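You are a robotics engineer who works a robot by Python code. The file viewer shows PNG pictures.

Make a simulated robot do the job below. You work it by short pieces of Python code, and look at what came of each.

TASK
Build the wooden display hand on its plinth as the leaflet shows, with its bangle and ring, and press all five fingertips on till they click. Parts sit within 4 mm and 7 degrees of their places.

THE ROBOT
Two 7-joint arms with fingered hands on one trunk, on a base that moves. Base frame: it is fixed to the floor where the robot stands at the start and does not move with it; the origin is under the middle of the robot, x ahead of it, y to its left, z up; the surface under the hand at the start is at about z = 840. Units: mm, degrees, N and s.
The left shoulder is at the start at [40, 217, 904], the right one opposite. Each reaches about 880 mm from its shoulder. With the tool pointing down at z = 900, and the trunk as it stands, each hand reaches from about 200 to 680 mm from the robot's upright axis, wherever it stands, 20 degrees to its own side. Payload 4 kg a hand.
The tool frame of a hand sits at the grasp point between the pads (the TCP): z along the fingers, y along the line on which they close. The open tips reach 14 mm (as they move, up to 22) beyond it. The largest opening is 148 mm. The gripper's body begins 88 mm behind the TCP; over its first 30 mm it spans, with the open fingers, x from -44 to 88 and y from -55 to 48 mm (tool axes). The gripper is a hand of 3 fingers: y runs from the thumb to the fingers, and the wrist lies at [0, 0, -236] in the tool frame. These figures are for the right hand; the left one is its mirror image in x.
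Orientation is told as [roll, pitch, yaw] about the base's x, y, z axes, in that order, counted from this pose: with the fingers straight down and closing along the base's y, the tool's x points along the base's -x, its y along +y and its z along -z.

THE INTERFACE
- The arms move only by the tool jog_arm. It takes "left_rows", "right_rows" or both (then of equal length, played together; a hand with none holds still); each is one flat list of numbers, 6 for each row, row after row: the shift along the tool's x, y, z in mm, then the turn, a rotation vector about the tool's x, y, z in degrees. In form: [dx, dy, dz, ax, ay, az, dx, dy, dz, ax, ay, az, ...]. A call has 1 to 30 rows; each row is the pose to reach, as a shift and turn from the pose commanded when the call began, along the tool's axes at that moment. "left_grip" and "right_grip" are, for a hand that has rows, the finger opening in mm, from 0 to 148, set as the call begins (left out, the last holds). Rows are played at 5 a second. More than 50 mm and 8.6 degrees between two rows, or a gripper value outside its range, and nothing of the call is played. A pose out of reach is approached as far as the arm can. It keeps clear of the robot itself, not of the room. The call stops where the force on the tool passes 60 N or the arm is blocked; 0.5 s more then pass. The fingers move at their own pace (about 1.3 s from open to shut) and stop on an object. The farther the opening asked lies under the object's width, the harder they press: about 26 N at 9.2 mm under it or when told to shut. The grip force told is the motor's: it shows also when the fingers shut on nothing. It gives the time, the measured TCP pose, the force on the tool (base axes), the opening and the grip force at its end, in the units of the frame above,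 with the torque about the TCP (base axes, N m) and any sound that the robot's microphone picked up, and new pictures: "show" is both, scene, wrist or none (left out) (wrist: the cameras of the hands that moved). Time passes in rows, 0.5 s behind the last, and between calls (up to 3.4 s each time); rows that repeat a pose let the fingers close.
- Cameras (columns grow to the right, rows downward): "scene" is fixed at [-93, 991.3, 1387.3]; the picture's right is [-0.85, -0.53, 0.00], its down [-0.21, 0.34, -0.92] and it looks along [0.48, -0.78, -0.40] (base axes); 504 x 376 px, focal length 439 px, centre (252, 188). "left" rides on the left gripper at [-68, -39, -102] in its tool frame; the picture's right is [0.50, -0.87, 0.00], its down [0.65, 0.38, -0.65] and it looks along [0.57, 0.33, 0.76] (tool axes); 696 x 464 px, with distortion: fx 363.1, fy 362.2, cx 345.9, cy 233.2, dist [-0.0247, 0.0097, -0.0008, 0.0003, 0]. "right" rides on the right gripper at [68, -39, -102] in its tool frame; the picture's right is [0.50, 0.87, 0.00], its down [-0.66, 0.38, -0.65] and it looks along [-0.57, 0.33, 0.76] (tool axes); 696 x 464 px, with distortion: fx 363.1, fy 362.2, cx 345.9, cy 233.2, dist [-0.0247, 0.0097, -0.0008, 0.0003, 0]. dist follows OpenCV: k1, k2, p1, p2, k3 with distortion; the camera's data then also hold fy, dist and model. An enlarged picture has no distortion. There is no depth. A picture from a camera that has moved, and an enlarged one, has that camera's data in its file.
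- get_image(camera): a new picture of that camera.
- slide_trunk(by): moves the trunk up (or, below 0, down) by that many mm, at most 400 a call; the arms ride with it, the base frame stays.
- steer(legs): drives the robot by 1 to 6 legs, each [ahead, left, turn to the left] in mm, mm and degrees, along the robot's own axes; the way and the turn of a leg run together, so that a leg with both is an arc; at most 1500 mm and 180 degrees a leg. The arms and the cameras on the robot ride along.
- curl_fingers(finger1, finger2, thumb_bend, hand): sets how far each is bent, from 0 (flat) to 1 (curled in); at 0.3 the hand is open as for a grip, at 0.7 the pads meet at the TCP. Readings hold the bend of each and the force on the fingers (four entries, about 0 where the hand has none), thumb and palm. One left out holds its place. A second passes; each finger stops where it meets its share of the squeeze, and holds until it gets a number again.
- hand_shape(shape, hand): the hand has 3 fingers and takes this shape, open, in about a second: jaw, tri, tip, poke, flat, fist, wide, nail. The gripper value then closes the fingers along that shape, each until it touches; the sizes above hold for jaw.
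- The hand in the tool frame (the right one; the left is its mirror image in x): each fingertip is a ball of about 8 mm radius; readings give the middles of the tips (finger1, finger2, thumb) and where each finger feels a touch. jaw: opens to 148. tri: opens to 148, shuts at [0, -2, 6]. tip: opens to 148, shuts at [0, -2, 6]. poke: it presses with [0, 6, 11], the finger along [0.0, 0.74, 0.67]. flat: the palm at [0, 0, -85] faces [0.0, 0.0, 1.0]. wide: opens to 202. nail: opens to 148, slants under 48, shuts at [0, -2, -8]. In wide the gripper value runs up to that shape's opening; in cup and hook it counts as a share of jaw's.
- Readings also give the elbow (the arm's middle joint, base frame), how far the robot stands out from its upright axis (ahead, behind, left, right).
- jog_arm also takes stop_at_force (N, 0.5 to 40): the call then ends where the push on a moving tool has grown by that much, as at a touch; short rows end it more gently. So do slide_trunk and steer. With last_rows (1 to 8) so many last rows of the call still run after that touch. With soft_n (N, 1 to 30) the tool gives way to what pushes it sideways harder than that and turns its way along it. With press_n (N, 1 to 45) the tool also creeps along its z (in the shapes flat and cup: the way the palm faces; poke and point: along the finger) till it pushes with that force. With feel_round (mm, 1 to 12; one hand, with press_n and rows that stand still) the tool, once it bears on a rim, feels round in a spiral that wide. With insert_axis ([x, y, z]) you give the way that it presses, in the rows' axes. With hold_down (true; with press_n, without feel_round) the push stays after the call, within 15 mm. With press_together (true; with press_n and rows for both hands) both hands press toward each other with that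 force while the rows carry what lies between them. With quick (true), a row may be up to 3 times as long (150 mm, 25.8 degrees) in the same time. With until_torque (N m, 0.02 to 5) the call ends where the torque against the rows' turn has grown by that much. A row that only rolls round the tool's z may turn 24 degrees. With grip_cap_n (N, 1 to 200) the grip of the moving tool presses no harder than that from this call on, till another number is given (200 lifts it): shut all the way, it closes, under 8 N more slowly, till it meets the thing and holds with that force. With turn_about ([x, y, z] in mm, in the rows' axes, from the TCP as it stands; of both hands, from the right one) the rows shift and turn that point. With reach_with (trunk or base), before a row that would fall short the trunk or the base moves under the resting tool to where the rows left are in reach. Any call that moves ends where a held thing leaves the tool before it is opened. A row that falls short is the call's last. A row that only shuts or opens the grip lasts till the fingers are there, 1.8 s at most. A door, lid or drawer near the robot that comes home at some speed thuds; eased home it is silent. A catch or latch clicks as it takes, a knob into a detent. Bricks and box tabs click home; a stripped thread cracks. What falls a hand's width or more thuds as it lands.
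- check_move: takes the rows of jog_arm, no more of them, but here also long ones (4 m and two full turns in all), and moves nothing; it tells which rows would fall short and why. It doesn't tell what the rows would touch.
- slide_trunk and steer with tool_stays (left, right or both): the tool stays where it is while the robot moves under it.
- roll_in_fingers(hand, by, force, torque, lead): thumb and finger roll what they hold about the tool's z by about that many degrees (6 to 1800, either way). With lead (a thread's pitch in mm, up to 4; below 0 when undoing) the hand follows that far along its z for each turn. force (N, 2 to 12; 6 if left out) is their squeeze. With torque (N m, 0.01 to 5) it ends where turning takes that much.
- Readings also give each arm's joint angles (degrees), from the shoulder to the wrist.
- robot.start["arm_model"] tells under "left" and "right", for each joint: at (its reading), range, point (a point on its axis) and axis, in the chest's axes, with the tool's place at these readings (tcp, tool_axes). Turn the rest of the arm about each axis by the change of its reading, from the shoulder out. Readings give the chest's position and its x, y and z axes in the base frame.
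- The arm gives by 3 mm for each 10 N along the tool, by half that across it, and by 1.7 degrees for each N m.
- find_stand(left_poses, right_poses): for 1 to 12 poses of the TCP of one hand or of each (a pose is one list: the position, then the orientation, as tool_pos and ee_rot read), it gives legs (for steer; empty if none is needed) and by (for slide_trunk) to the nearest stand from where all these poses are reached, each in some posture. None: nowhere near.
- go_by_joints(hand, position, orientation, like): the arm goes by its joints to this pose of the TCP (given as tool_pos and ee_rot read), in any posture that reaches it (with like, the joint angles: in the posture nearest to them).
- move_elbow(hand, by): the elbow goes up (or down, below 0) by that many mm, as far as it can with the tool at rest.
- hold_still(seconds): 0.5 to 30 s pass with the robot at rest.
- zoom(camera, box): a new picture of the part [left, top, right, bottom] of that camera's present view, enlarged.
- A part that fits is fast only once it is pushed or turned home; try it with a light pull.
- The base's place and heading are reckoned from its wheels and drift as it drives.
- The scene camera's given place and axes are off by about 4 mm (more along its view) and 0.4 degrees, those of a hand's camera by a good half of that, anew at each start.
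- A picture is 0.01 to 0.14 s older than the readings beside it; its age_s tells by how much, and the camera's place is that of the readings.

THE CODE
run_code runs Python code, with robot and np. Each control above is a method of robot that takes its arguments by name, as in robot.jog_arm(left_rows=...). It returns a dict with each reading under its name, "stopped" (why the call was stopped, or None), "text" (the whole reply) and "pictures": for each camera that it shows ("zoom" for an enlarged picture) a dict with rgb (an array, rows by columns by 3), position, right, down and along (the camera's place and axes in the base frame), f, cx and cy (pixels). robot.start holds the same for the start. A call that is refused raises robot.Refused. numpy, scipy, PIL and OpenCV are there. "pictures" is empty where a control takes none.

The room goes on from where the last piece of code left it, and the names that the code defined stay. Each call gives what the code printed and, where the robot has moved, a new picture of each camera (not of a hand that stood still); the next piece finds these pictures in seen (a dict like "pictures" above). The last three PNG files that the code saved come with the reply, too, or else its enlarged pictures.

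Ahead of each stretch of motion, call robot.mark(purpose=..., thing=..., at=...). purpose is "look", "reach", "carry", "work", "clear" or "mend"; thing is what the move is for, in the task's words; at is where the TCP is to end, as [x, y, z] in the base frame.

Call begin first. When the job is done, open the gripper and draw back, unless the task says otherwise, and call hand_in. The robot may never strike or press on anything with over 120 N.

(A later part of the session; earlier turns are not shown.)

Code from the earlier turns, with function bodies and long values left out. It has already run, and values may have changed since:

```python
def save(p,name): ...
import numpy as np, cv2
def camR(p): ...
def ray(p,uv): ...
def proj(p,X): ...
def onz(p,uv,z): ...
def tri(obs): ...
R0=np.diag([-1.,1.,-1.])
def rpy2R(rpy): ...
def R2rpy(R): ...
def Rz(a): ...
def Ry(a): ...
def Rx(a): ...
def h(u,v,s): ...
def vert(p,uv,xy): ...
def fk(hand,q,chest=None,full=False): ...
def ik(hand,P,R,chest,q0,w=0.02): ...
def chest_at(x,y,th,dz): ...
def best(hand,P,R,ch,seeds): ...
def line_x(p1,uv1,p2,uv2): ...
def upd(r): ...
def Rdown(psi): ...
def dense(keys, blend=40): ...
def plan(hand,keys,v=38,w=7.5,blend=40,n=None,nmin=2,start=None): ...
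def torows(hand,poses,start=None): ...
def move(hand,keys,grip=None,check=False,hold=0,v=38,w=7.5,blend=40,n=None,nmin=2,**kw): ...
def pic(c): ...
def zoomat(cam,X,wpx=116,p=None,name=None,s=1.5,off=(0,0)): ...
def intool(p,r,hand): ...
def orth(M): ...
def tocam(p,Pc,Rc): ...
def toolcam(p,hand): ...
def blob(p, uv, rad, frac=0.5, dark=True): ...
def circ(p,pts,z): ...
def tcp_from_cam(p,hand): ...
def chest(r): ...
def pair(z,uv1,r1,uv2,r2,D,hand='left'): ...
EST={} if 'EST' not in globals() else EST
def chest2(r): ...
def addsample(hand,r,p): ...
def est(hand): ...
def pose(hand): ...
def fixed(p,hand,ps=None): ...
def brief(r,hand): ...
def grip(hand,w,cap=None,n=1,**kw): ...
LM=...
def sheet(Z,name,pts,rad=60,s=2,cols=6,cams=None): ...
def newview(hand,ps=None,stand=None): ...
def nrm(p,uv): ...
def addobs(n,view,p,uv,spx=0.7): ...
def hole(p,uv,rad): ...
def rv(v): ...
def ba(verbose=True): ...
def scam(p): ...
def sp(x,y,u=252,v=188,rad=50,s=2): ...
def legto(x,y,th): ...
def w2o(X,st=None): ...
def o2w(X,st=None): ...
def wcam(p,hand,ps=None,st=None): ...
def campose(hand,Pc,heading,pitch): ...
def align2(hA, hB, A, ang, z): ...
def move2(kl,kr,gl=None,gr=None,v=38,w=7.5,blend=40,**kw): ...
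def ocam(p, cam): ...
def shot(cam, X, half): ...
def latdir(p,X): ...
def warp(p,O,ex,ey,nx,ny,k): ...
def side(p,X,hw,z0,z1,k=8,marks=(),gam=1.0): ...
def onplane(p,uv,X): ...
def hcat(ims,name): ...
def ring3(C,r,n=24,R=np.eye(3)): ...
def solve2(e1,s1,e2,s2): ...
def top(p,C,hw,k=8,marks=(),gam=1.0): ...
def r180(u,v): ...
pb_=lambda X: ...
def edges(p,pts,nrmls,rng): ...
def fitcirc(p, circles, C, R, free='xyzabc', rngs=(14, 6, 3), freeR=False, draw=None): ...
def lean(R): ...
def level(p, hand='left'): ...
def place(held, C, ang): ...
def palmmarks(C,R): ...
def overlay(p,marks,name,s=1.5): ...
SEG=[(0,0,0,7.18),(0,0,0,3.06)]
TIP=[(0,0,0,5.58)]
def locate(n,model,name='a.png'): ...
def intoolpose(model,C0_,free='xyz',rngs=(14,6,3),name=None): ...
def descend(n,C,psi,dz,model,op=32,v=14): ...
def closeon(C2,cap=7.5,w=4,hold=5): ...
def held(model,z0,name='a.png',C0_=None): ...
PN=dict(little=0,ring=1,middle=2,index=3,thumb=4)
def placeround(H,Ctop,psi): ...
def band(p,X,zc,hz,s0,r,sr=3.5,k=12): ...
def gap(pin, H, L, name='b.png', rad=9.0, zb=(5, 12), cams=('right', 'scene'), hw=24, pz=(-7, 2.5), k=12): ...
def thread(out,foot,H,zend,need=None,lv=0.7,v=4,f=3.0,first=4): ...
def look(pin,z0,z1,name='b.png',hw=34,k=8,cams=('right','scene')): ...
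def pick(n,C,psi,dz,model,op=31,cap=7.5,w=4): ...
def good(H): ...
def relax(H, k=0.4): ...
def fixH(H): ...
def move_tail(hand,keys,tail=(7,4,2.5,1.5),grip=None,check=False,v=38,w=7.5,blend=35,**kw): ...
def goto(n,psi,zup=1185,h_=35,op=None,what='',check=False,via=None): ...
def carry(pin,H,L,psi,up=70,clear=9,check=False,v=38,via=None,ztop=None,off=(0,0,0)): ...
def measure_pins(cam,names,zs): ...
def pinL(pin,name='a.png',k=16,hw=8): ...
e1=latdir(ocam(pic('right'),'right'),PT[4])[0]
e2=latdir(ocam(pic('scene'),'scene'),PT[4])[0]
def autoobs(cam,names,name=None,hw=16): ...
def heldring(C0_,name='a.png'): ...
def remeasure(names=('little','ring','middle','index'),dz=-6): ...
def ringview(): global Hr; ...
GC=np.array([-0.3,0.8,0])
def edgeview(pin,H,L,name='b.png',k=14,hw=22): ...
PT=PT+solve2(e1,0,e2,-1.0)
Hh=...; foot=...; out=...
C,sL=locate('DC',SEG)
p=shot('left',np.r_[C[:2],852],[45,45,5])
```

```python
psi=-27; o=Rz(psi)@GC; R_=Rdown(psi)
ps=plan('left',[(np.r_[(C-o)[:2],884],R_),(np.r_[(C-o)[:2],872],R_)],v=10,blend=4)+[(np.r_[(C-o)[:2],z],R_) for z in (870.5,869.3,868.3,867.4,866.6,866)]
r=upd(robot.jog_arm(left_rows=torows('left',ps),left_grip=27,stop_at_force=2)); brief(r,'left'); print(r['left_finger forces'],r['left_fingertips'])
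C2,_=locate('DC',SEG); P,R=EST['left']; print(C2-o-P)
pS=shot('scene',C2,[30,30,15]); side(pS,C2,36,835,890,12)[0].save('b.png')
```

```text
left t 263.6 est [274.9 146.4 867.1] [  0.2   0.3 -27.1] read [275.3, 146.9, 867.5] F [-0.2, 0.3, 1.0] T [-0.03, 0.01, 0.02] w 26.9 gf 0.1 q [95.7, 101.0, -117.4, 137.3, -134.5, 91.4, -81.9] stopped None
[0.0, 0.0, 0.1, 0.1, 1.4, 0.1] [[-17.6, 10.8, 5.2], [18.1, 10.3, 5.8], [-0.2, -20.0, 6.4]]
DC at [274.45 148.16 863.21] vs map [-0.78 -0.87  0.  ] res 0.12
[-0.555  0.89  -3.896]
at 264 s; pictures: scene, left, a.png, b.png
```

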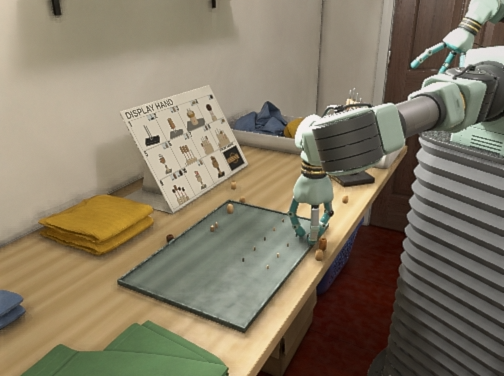

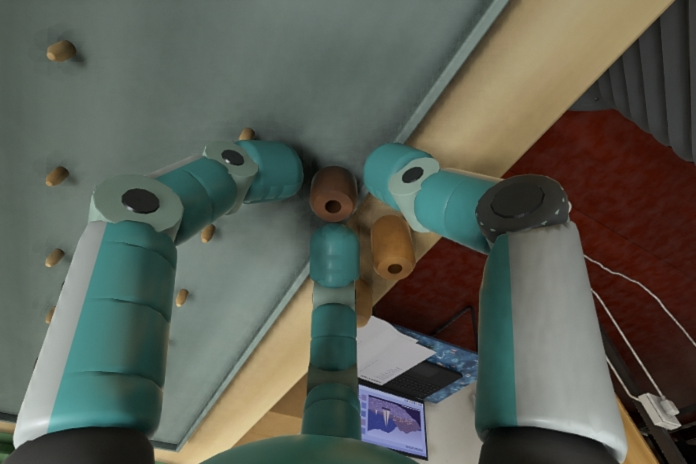

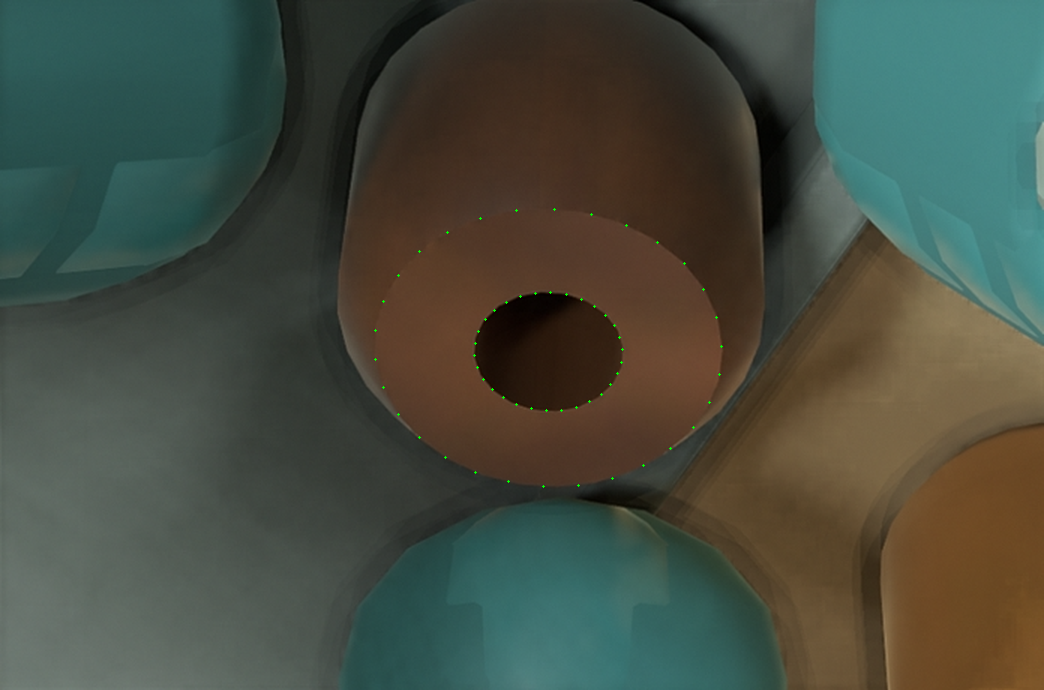

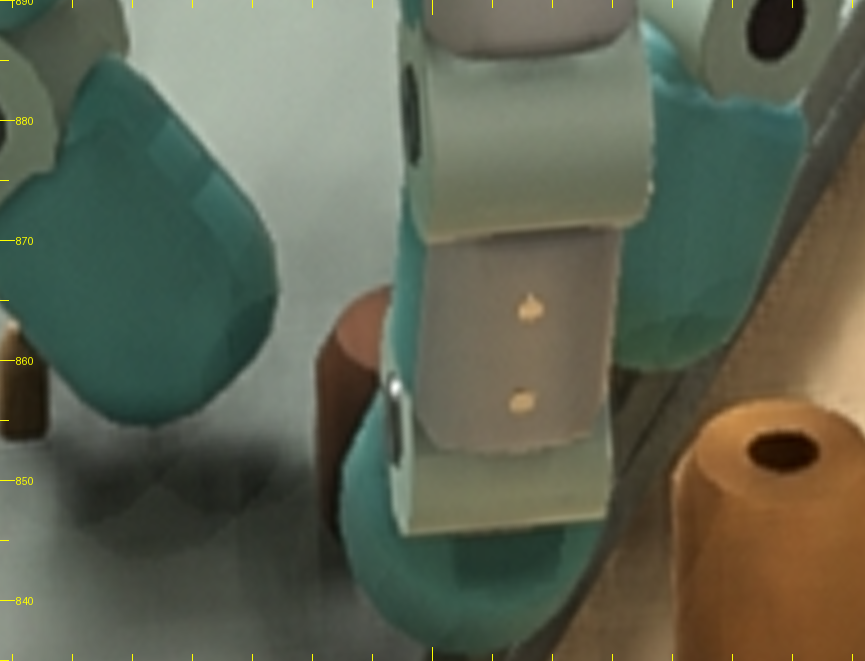

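```python
r=closeon(C2-o+[0.6,0,0],7.5,4)
Hh=held(SEG,-3)
P,R=EST['left']
robot.mark(purpose='carry',thing='dark segment for the ring finger',at=[float(PT[1][0]),float(PT[1][1]),1124])
r=move('left',[(P+[1,0,6],R),(P+[6,0,28],R)],v=8,blend=2); print(r['left_finger forces'],r['left_fingertips'])
Hh=held(SEG,-3,C0_=Hh[0])
P,R=EST['left']; pS=shot('scene',P,[30,30,25]); side(pS,P,36,P[2]-35,P[2]+15,12)[0].save('b.png')
```

```text
left t 265.2 est [275.  147.3 866.7] [  0.2   0.3 -27.2] read [275.5, 147.1, 867.7] F [-0.4, 0.0, 2.3] T [-0.03, 0.01, -0.01] w 14.2 gf 7.1 q [95.6, 101.2, -117.4, 137.1, -134.4, 91.2, -82.2] stopped None
    [[-13.2, 8.0, 5.7], [11.8, 6.0, 5.2], [0.5, -13.9, 4.9]] [7.3, 6.4, 0.0, 0.1, 7.7, 0.1] [0.66, 0.67, 0.66]
held top [ 1.09  0.62 -2.85] lean [0.8 0.4] res 0.12
left t 267.0 est [280.7 146.3 893.7] [  0.3   0.3 -27.2] read [280.5, 146.5, 893.0] F [0.7, 0.1, 0.1] T [0.01, 0.02, -0.02] w 14.0 gf 7.6 q [96.3, 101.6, -111.2, 137.7, -132.0, 97.5, -85.9] stopped None
[7.1, 5.8, 0.0, 0.1, 5.7, 0.0] [[-12.1, 7.7, 5.6], [12.0, 7.0, 6.4], [0.5, -13.9, 4.9]]
held top [ 0.81  0.89 -3.07] lean [-0.2   0.85] res 0.12
at 267 s; pictures: scene, left, a.png, b.png
```

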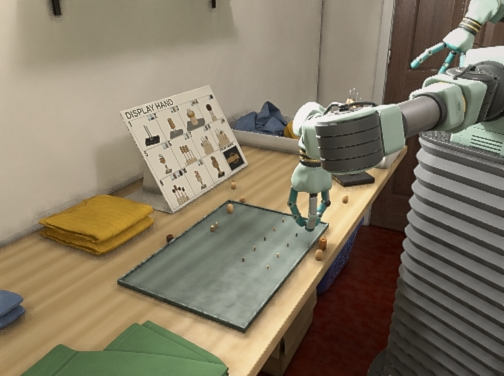

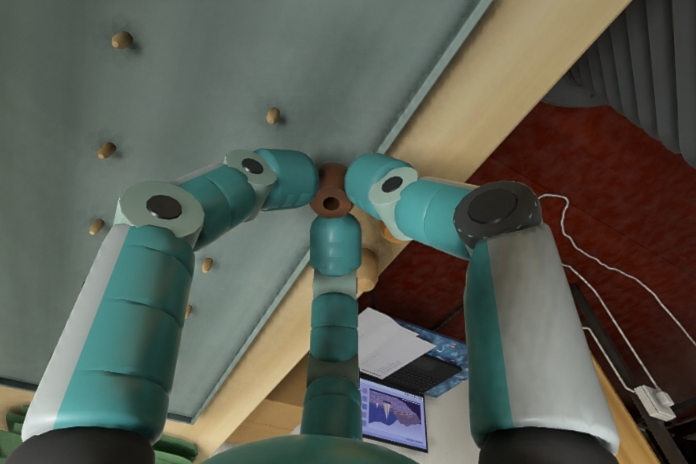

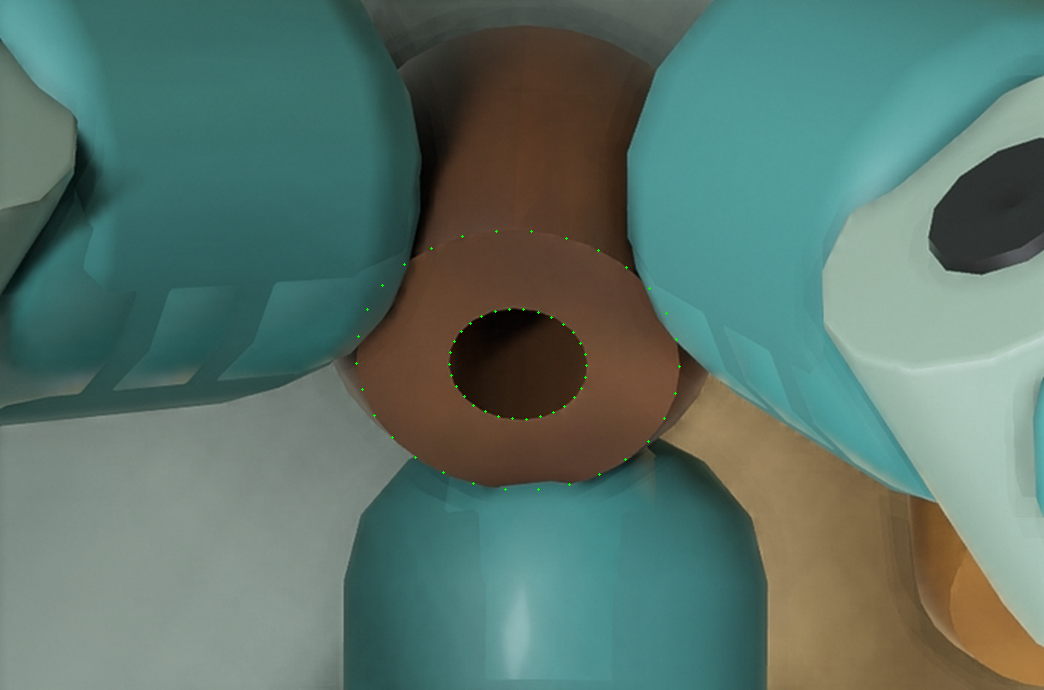

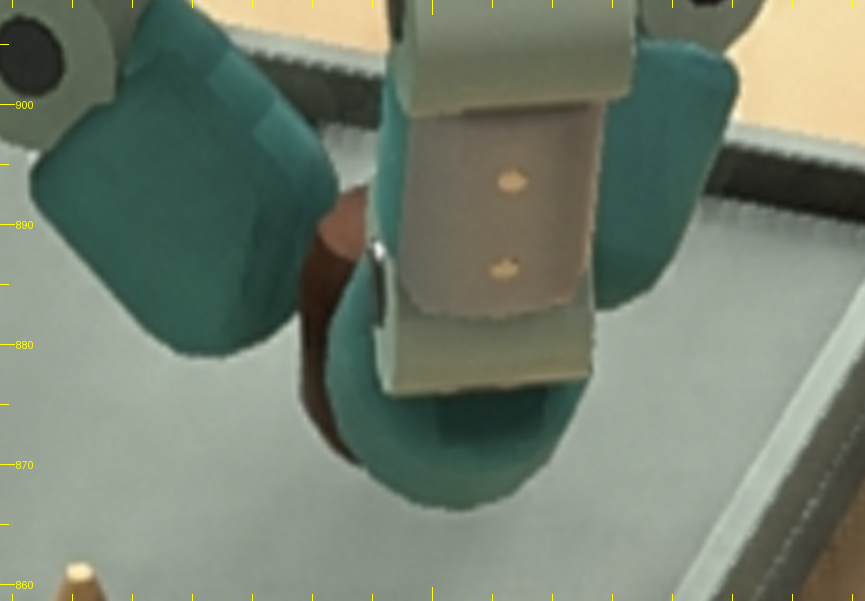

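```python
r=carry('ring',relax(Hh,0.3),17,-10,up=15,clear=8,via=[365,30,1060],v=34)
Hh=fixH(held(SEG,-3,C0_=Hh[0]))
out,foot=edgeview('ring',Hh,17)
```

```text
left t 272.7 est [ 336.4 -276.6 1145.7] [  0.3  -0.2 -10.1] read [338.8, -277.3, 1146.5] F [-0.3, -0.5, -0.1] T [0.02, -0.02, -0.01] w 13.5 gf 7.4 q [111.6, 23.4, -86.2, 98.7, -111.4, 123.1, -41.5] stopped None
   aim [ 336.7 -277.9 1145.6] off [-0.4  1.3  0.1] elbow [357.7, -1.8, 1330.4]
    [7.4, 5.8, 0.0, 0.1, 5.6, 0.1]
held top [ 0.85  1.19 -3.13] lean [-0.83  0.78] res 0.13
right pin -1.42 r 2.50 at px 288 model part -0.91
scene pin 0.08 r 2.25 at px 932 model part -0.49
foot [ 337.7 -275.8 1124.3] over tip by 8.3 lean [-0.93  0.66]
at 273 s; pictures: scene, left, a.png, b.png
```

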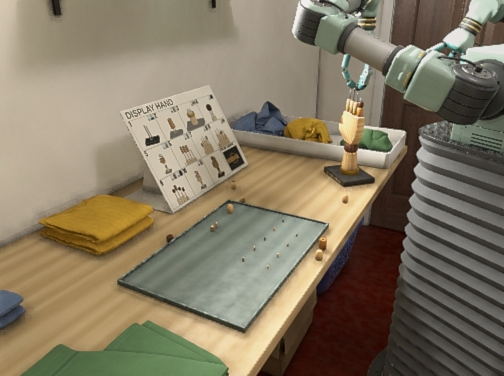

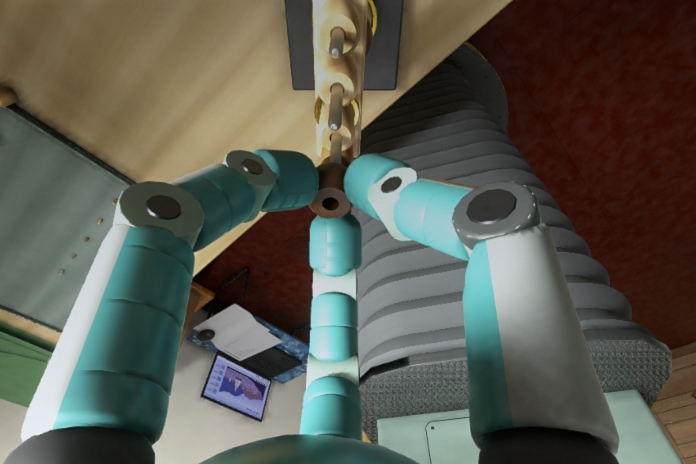

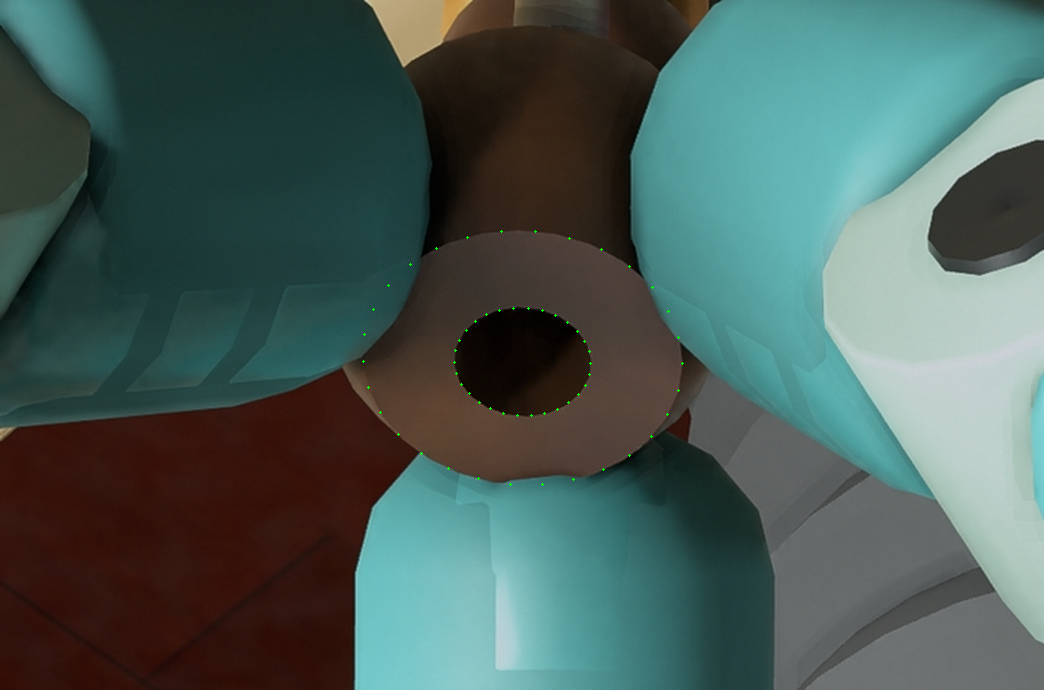

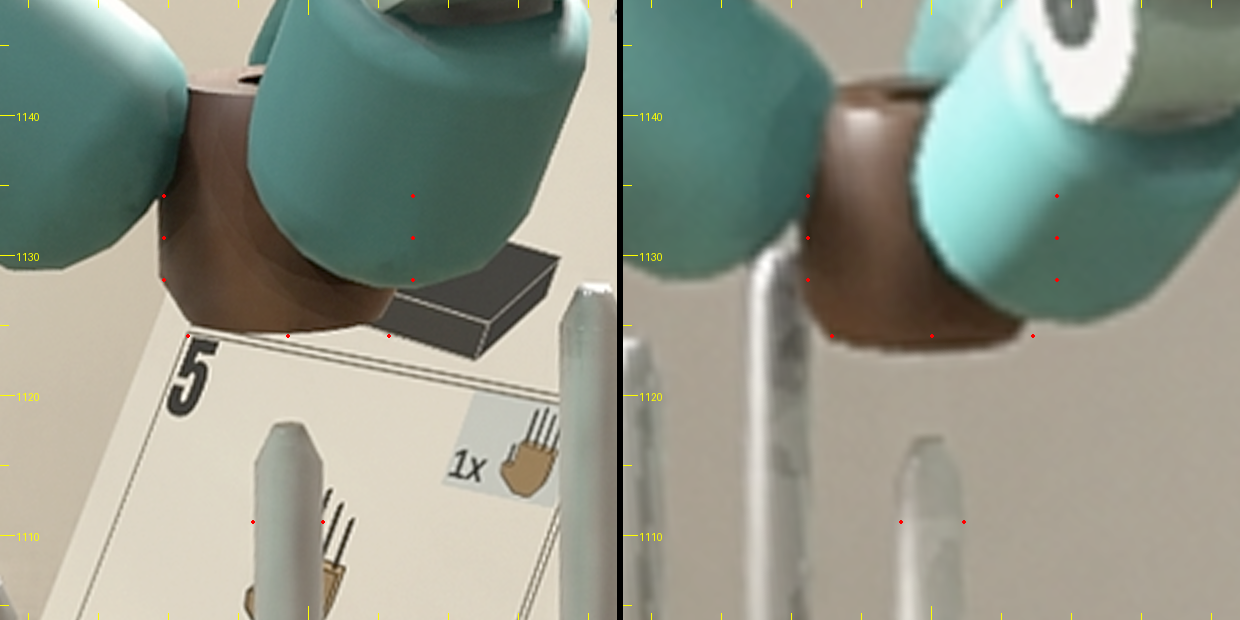

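```python
r=thread(out,foot,Hh,1123.3,need=[0.35,0.55],first=3.5,v=3.5)
look('ring',1080,1140,name='a.png',k=9,hw=30)
```

```text
shift [-0.29 -0.85  0.  ]
left t 275.0 est [ 336.6 -276.4 1124.2] [  0.4   0.5 -10.1] read [338.3, -277.1, 1124.2] F [0.5, -0.1, -0.9] T [-0.02, -0.01, 0.0] w 13.9 gf 7.3 q [109.1, 23.8, -86.5, 100.0, -112.0, 121.4, -39.9] stopped None
at 275 s; pictures: scene, left, a.png
```

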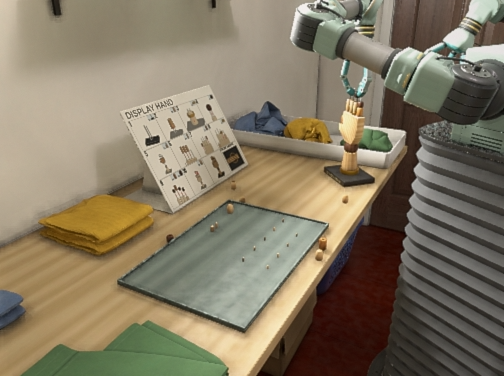

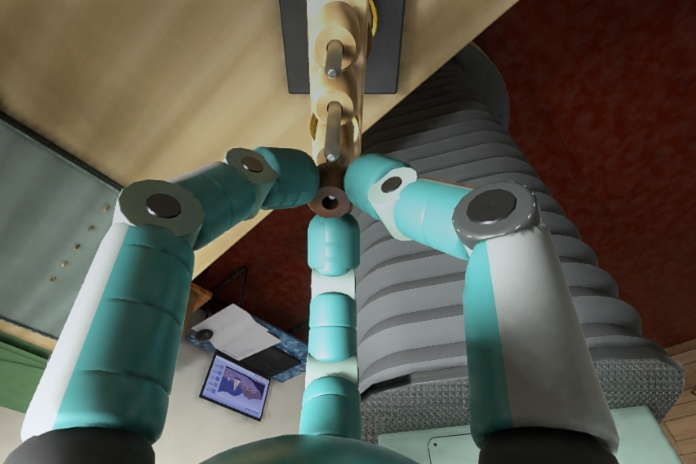

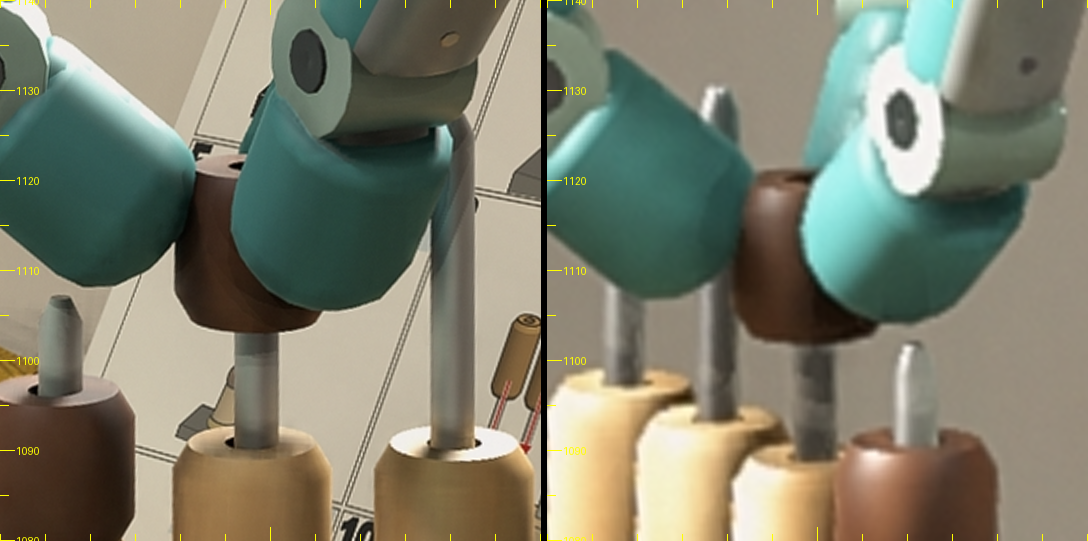

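```python
robot.mark(purpose='clear',thing='dark segment for the ring finger',at=[337,-277,1175])
r=grip('left',32)
look('ring',1070,1135,name='c.png',k=7,hw=40)
rr=goto('DA',-27,zup=1175,check=True)
if 'every row is in reach' in rr['text']:
    r=goto('DA',-27,zup=1175,what='short dark segment')
    C,sL=locate('DA',SEG)
    p=shot('left',np.r_[C[:2],851],[45,45,5]); top(p,np.r_[C[:2],851.3],50,9)[0].save('b.png')
```

```text
left t 276.3 est [ 336.2 -276.2 1124.1] [  0.4   0.5 -10.1] read [338.3, -276.9, 1124.3] F [0.2, -0.4, -0.1] T [-0.01, 0.03, 0.02] w 31.9 gf 0.0 q [109.1, 23.8, -86.5, 100.1, -112.0, 121.4, -39.8] stopped None
   tips [[-21.1, 10.8, 6.0], [20.0, 12.3, 6.2], [-0.3, -24.3, 6.4]] [0.1, 0.1, 0.0, 0.0, 0.1, 0.0] [0.62, 0.62, 0.61]
24 rows: every row is in reach
left fingertips at the last pose, as now bent (base frame): [[585.0, 324.0, 854.0], [549.0, 344.0, 854.0], [550.0, 303.0, 854.0]]
left t 282.7 est [559.7 324.  895.5] [  0.2   0.  -26.9] read [560.1, 323.0, 895.8] F [-0.3, 0.1, -0.2] T [-0.04, -0.01, 0.02] w 32.0 gf 0.1 q [88.9, 69.8, -108.1, 41.0, -103.2, 92.0, -150.8] stopped None
   aim [562.3 323.3 892.2] off [-2.6  0.7  3.3] elbow [287.9, 264.0, 1186.4]
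DA at [560.32 323.63 857.18] vs map [-1.97  0.3   0.  ] res 0.16
at 283 s; pictures: scene, left, c.png, a.png, b.png
```

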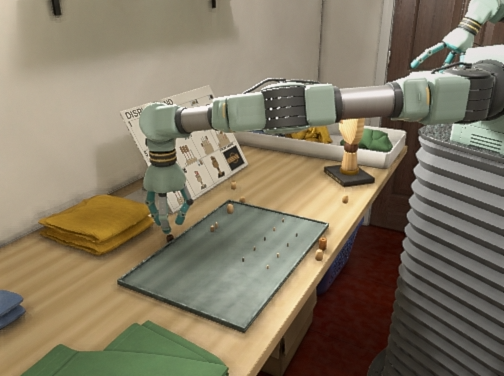

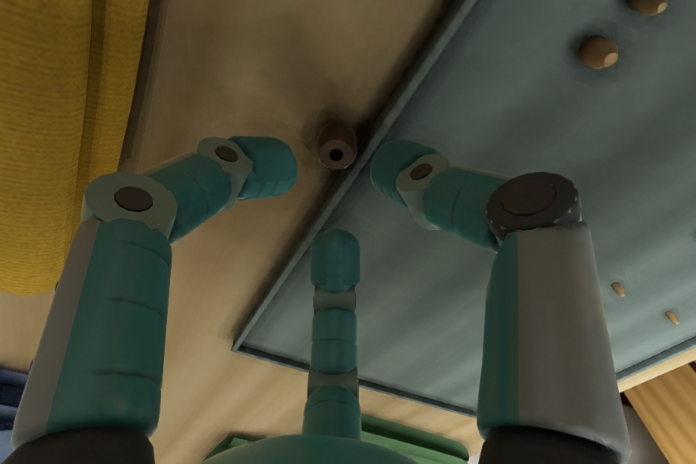

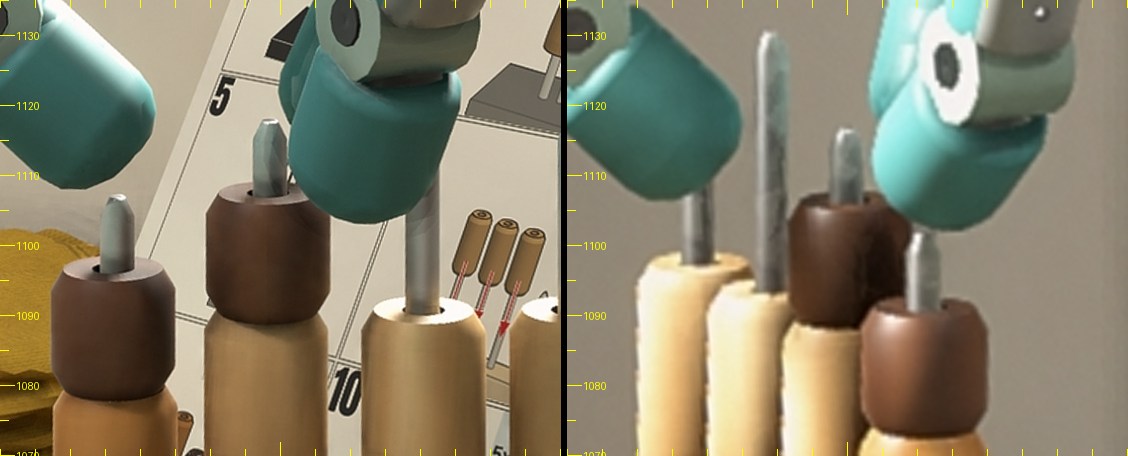

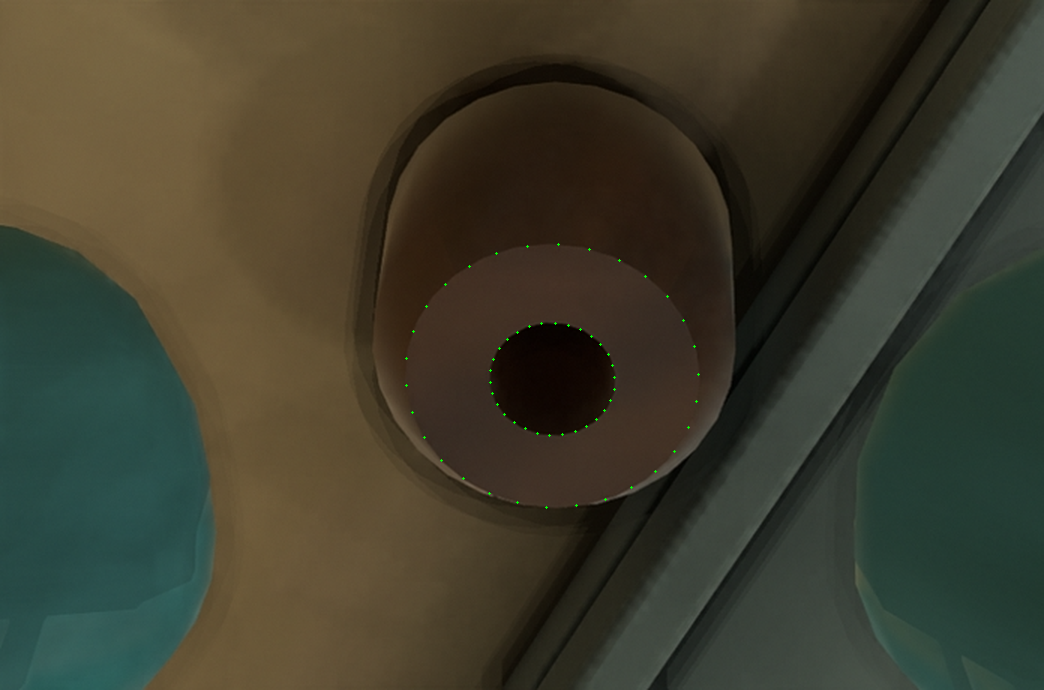

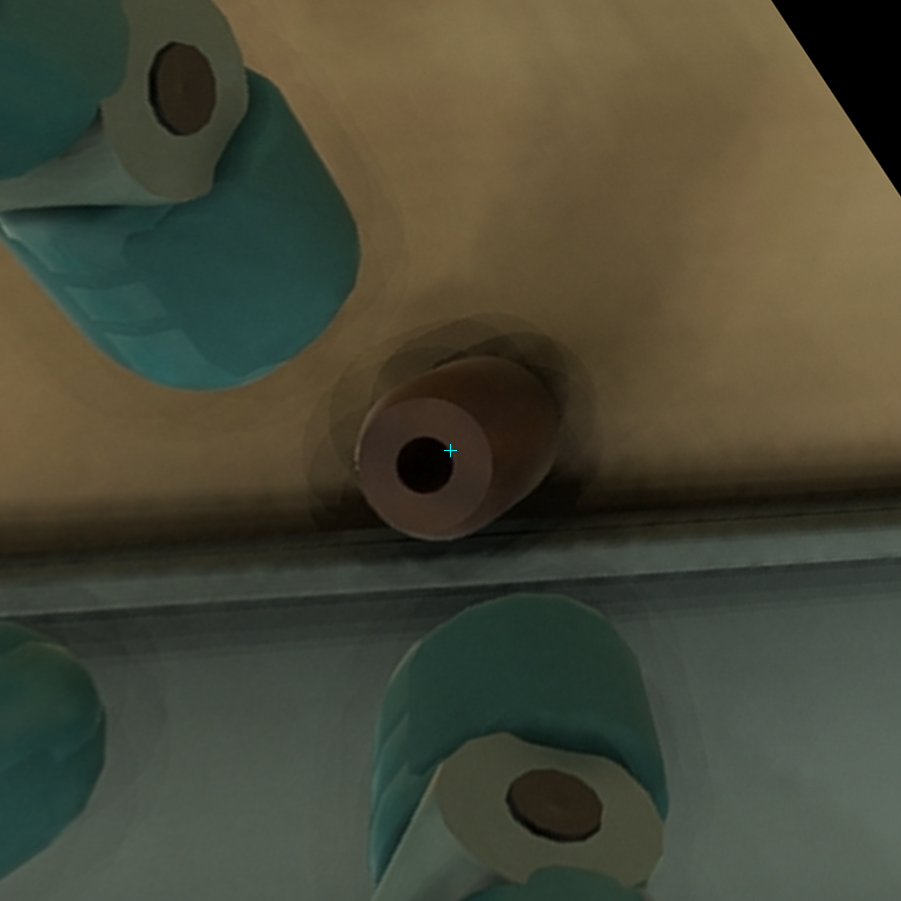

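```python
import inspect
p=robot.get_image(camera='left')['pictures']['left']
from PIL import Image
Image.fromarray(p['rgb']).save('c.png')
C,sL=locate('DA',SEG)
I,im=top(sL,C,45,8); Image.fromarray(im).save('b.png')
print({k:np.round(w2o(v),1) for k,v in LM.items()})
```

```text
DA at [560.32 323.63 857.18] vs map [-1.97  0.3   0.  ] res 0.15
{'M1': array([462.8, 110.4, 873.2]), 'L1': array([614.3, 198.7, 878.2]), 'L2': array([625.3, 121.1, 878.2]), 'L3': array([544.3, 164.9, 884.2]), 'T1': array([612.1, -18.9, 863.2]), 'T2': array([528.3,  59.5, 863.2]), 'T3': array([521.6, 129.2, 869.3]), 'M2': array([238.5, 159.8, 867.1]), 'M3': array([223.2, 270.2, 867.2]), 'DC': array([275.2, 149. , 863.2]), 'T4': array([227.7, 204.1, 863.2]), 'DB': array([410.9, 357.4, 863.2]), 'DA': array([562.3, 323.3, 857.2]), 'T5': array([ 287. , -106.4,  863.2]), 'little': array([504.6, 194.5, 992.1]), 'ringp': array([ 503.2,  216.3, 1003.2]), 'bangle': array([317.7, 393.1, 857. ]), 'fb': array([450.8, 456.2, 916.3]), 'fs': array([439.2, 441.7, 916.3]), 'p25': array([361.8, 307.8, 855.2]), 'p14': array([302. , 303.9, 855.2]), 'rodA': array([ 351.9, -288.7,  983.6]), 'rodB': array([ 337.8, -276.8,  977.6]), 'middle': array([ 501.7,  237.8, 1013. ]), 'index': array([ 500.2,  259.8, 1003. ]), 'thumbp': array([498.2, 284.8, 929. ]), 'ballA': array([597.8, 568. , 868.3]), 'ballB': array([597.5, 586.5, 868.3]), 'ring': array([588.1, 523.8, 849.2])}
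at 283 s; pictures: c.png, a.png, b.png
```

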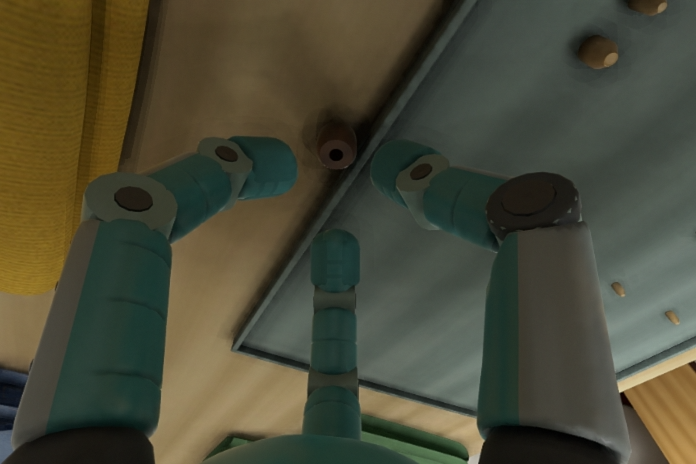

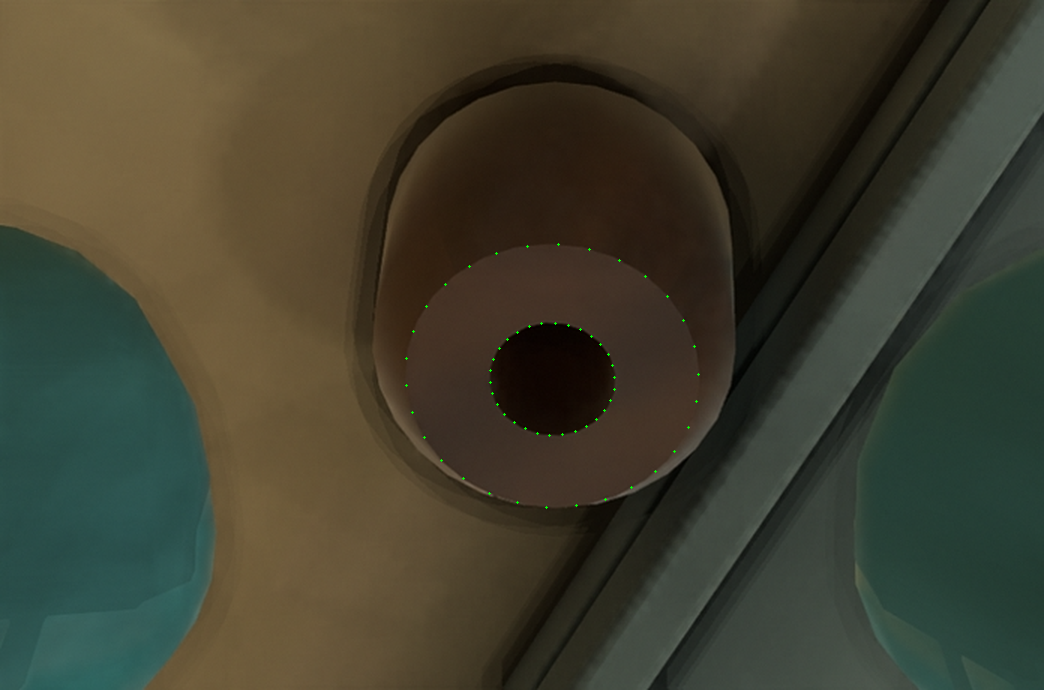

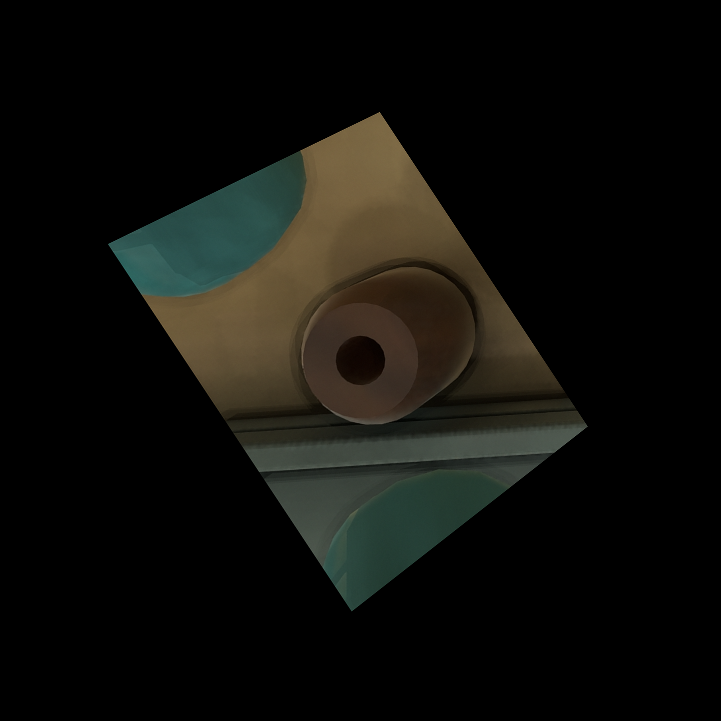

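```python
psi=-27; R=Rdown(psi); o=Rz(psi)@GC; away=np.array([np.cos(np.radians(3)),np.sin(np.radians(3)),0])
G=C-o+8.3*away; G[2]=863.3
move('left',[(G+[0,0,14],R),(G,R)],v=14,blend=5,check=True)
print(SEG,TIP)
```

```text
5 rows: every row is in reach
left fingertips at the last pose, as now bent (base frame): [[594.0, 324.0, 857.0], [557.0, 343.0, 857.0], [559.0, 302.0, 857.0]]
[(0, 0, 0, 7.18), (0, 0, 0, 3.06)] [(0, 0, 0, 5.58)]
at 283 s; pictures: scene
```

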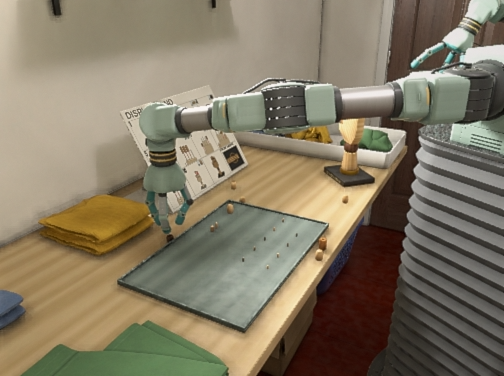

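```python
robot.mark(purpose='reach',thing='dark segment for the index finger',at=[float(v) for v in G])
r=move('left',[(G+[0,0,16],R),(G,R)],grip=27.5,v=14,blend=5,stop_at_force=3)
print(r['stopped'],r['left_fingertips'],r['left_finger forces'])
C2,sL=locate('DA',SEG); P,Rr=EST['left']; print('part minus grasp centre',(C2-o-P).round(2))
p=robot.get_image(camera='left')['pictures']['left']
z=robot.zoom(camera='left',box=[250,140,440,290])['pictures']['zoom']; Image.fromarray(z['rgb']).save('b.png')
```

```text
left t 284.7 est [569.4 322.7 863.6] [ -0.    0.1 -27. ] read [569.2, 322.2, 863.6] F [-0.7, 0.8, 0.4] T [-0.01, 0.02, -0.01] w 26.7 gf 0.0 q [81.5, 64.5, -105.9, 30.6, -97.5, 89.2, -155.3] stopped None
None [[-18.5, 10.3, 6.0], [18.4, 10.8, 6.4], [0.3, -22.1, 5.1]] [0.0, 0.1, 0.0, 0.0, 0.0, 0.0]
DA at [560.52 323.69 857.18] vs map [-1.76  0.35  0.  ] res 0.13
part minus grasp centre [-8.98  0.14 -6.39]
at 285 s; pictures: scene, left, a.png, b.png
```

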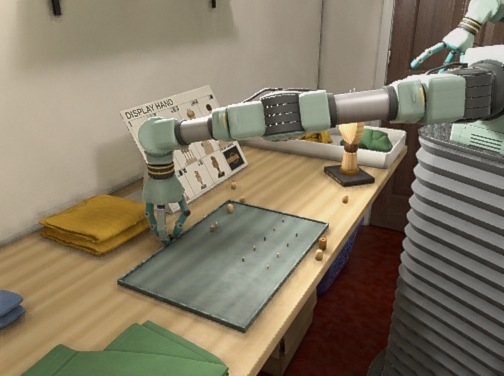

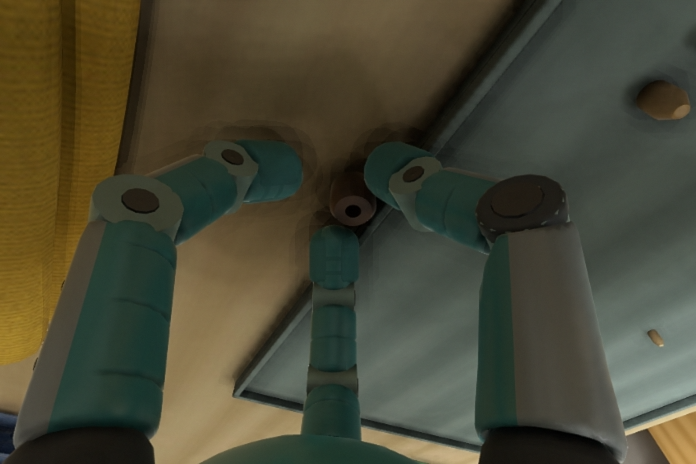

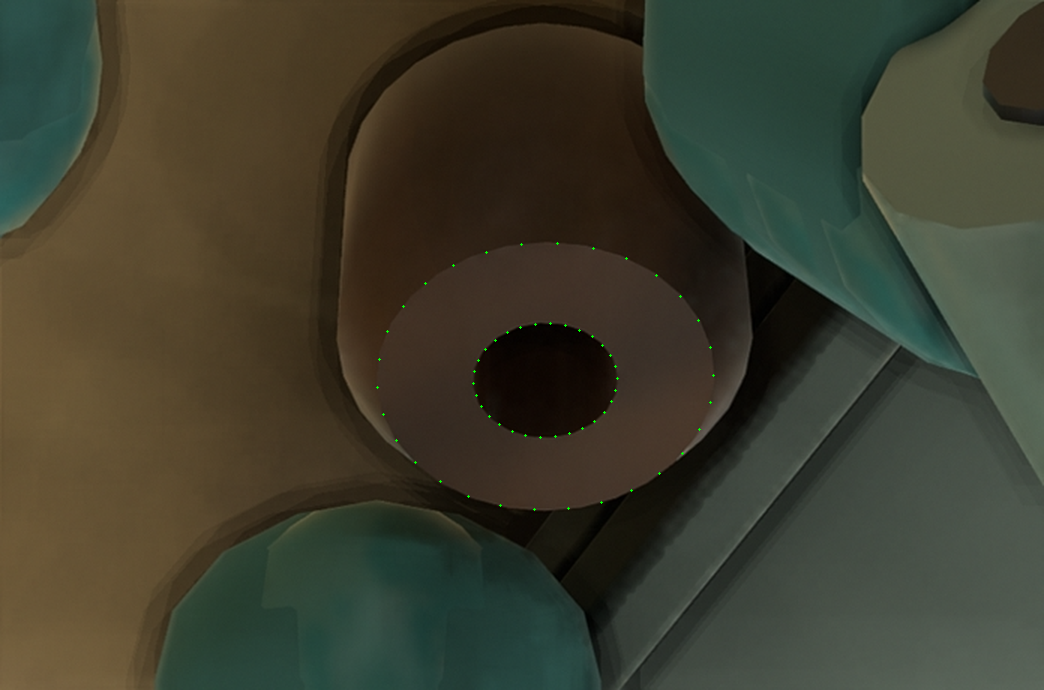

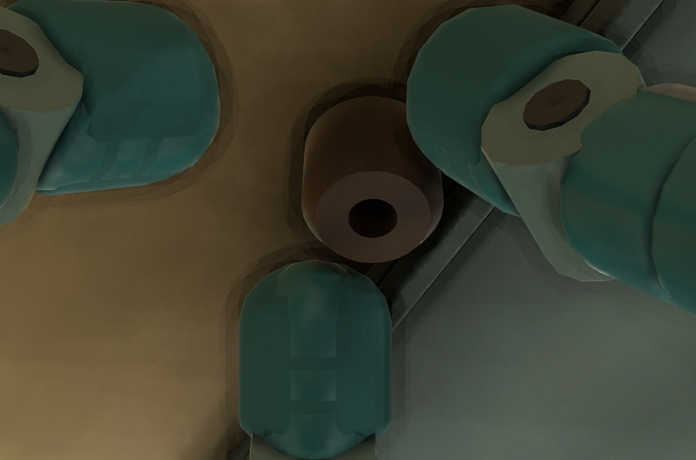

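```python
G=C2-o+7.4*away; G[2]=862.3
r=move('left',[(G,R)],n=1,hold=6,grip=0,grip_cap_n=7.5); print('   ',r['left_fingertips'],r['left_finger forces'],r['left_bend'])
P,Rr=EST['left']; c0=R0@Rr.T@(C2-P); print(c0)
H=held(SEG,c0[2]+1,C0_=c0+[0,0,1])
z=robot.zoom(camera='left',box=[250,140,440,290])['pictures']['zoom']; Image.fromarray(z['rgb']).save('b.png')
```

```text
left t 286.7 est [568.  323.8 860.7] [  0.    0.1 -26.9] read [568.5, 324.2, 860.4] F [-0.7, -0.5, -0.1] T [-0.02, 0.01, 0.02] w 14.3 gf 5.7 q [81.1, 64.8, -105.7, 31.1, -97.4, 88.7, -154.9] stopped None
    [[-4.0, 1.8, 4.3], [15.6, 8.9, 4.9], [0.0, -15.0, 4.5]] [2.1, 3.8, 0.0, 0.1, 4.0, 0.0] [0.72, 0.65, 0.65]
[-6.6   -3.53  -3.557]
held top [-9.98 -4.2  -2.41] lean [-6.08 -4.  ] res 0.14
at 287 s; pictures: scene, left, a.png, b.png
```

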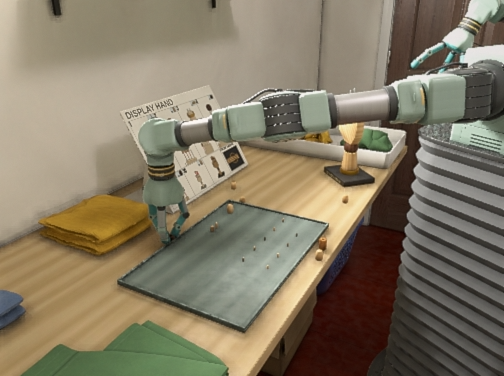

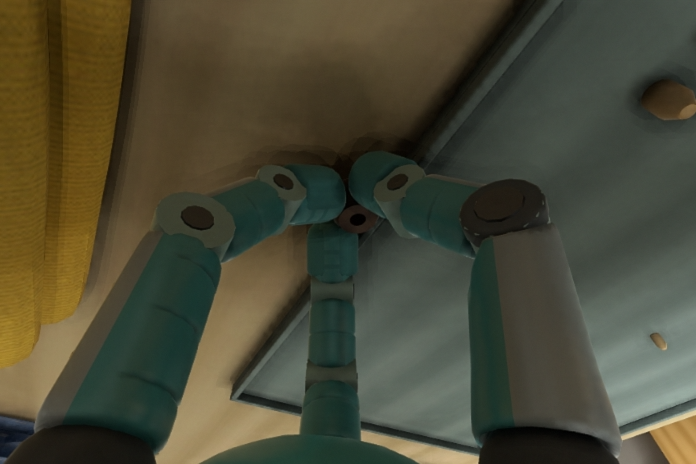

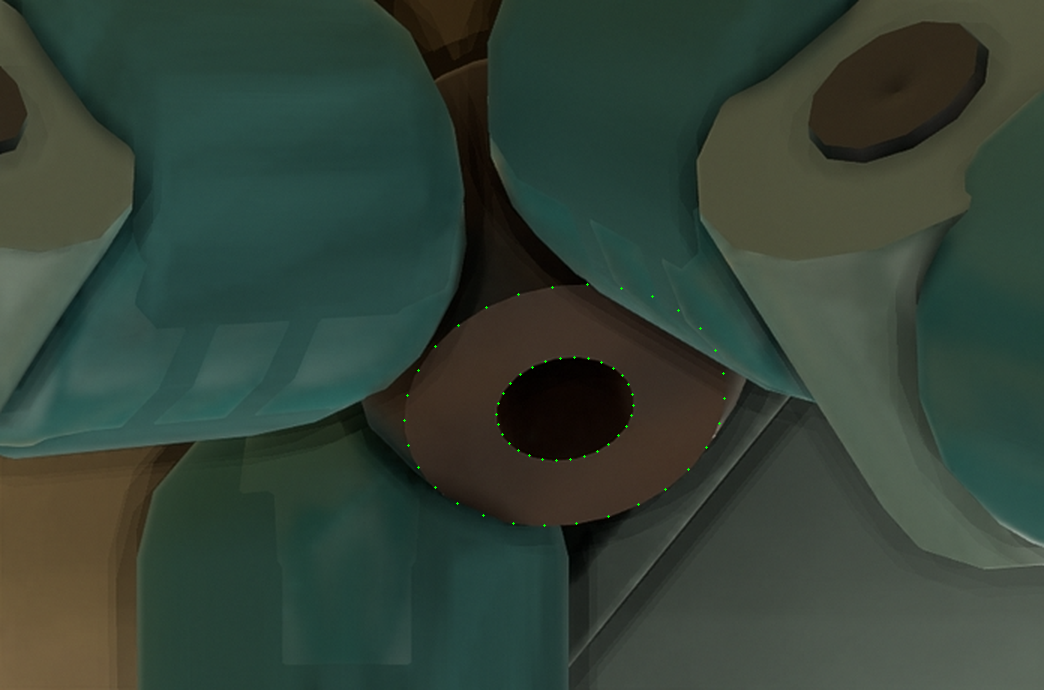

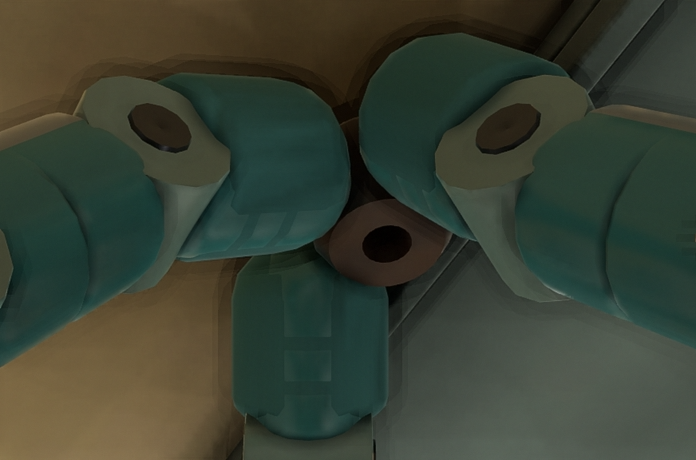

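```python
P,Rr=EST['left']; d=np.array([np.cos(np.radians(-22)),np.sin(np.radians(-22)),0])
G=P+15*d+[0,0,0.3]
c=move('left',[(G,R)],v=5,check=True)
if 'every row' in c['text']:
    robot.mark(purpose='work',thing='dark segment, slid clear of the tray rim',at=[float(v) for v in G])
    r=move('left',[(G,R)],v=4,stop_at_force=5); print('   ',r['left_fingertips'],r['left_finger forces'],r['left_bend'])
    H=held(SEG,-2.4,C0_=H[0])
    z=robot.zoom(camera='left',box=[250,140,440,290])['pictures']['zoom']; Image.fromarray(z['rgb']).save('b.png')
```

```text
6 rows: every row is in reach
left fingertips at the last pose, as now bent (base frame): [[587.0, 318.0, 858.0], [573.0, 333.0, 857.0], [575.0, 305.0, 857.0]]
left t 288.6 est [582.4 318.3 861.5] [ -0.    0.  -27.2] read [582.9, 317.3, 861.7] F [0.1, -0.5, 0.9] T [0.02, -0.01, 0.01] w 14.2 gf 7.7 q [77.7, 55.0, -105.0, 10.0, -94.5, 94.0, -168.0] stopped None
    [[-2.8, 2.3, 3.9], [13.6, 9.2, 4.5], [0.0, -15.0, 4.5]] [2.5, 5.8, 0.0, 0.0, 5.7, 0.0] [0.72, 0.66, 0.65]
held top [-10.06  -4.26  -2.28] lean [-5.65 -3.45] res 0.15
at 289 s; pictures: scene, left, a.png, b.png
```

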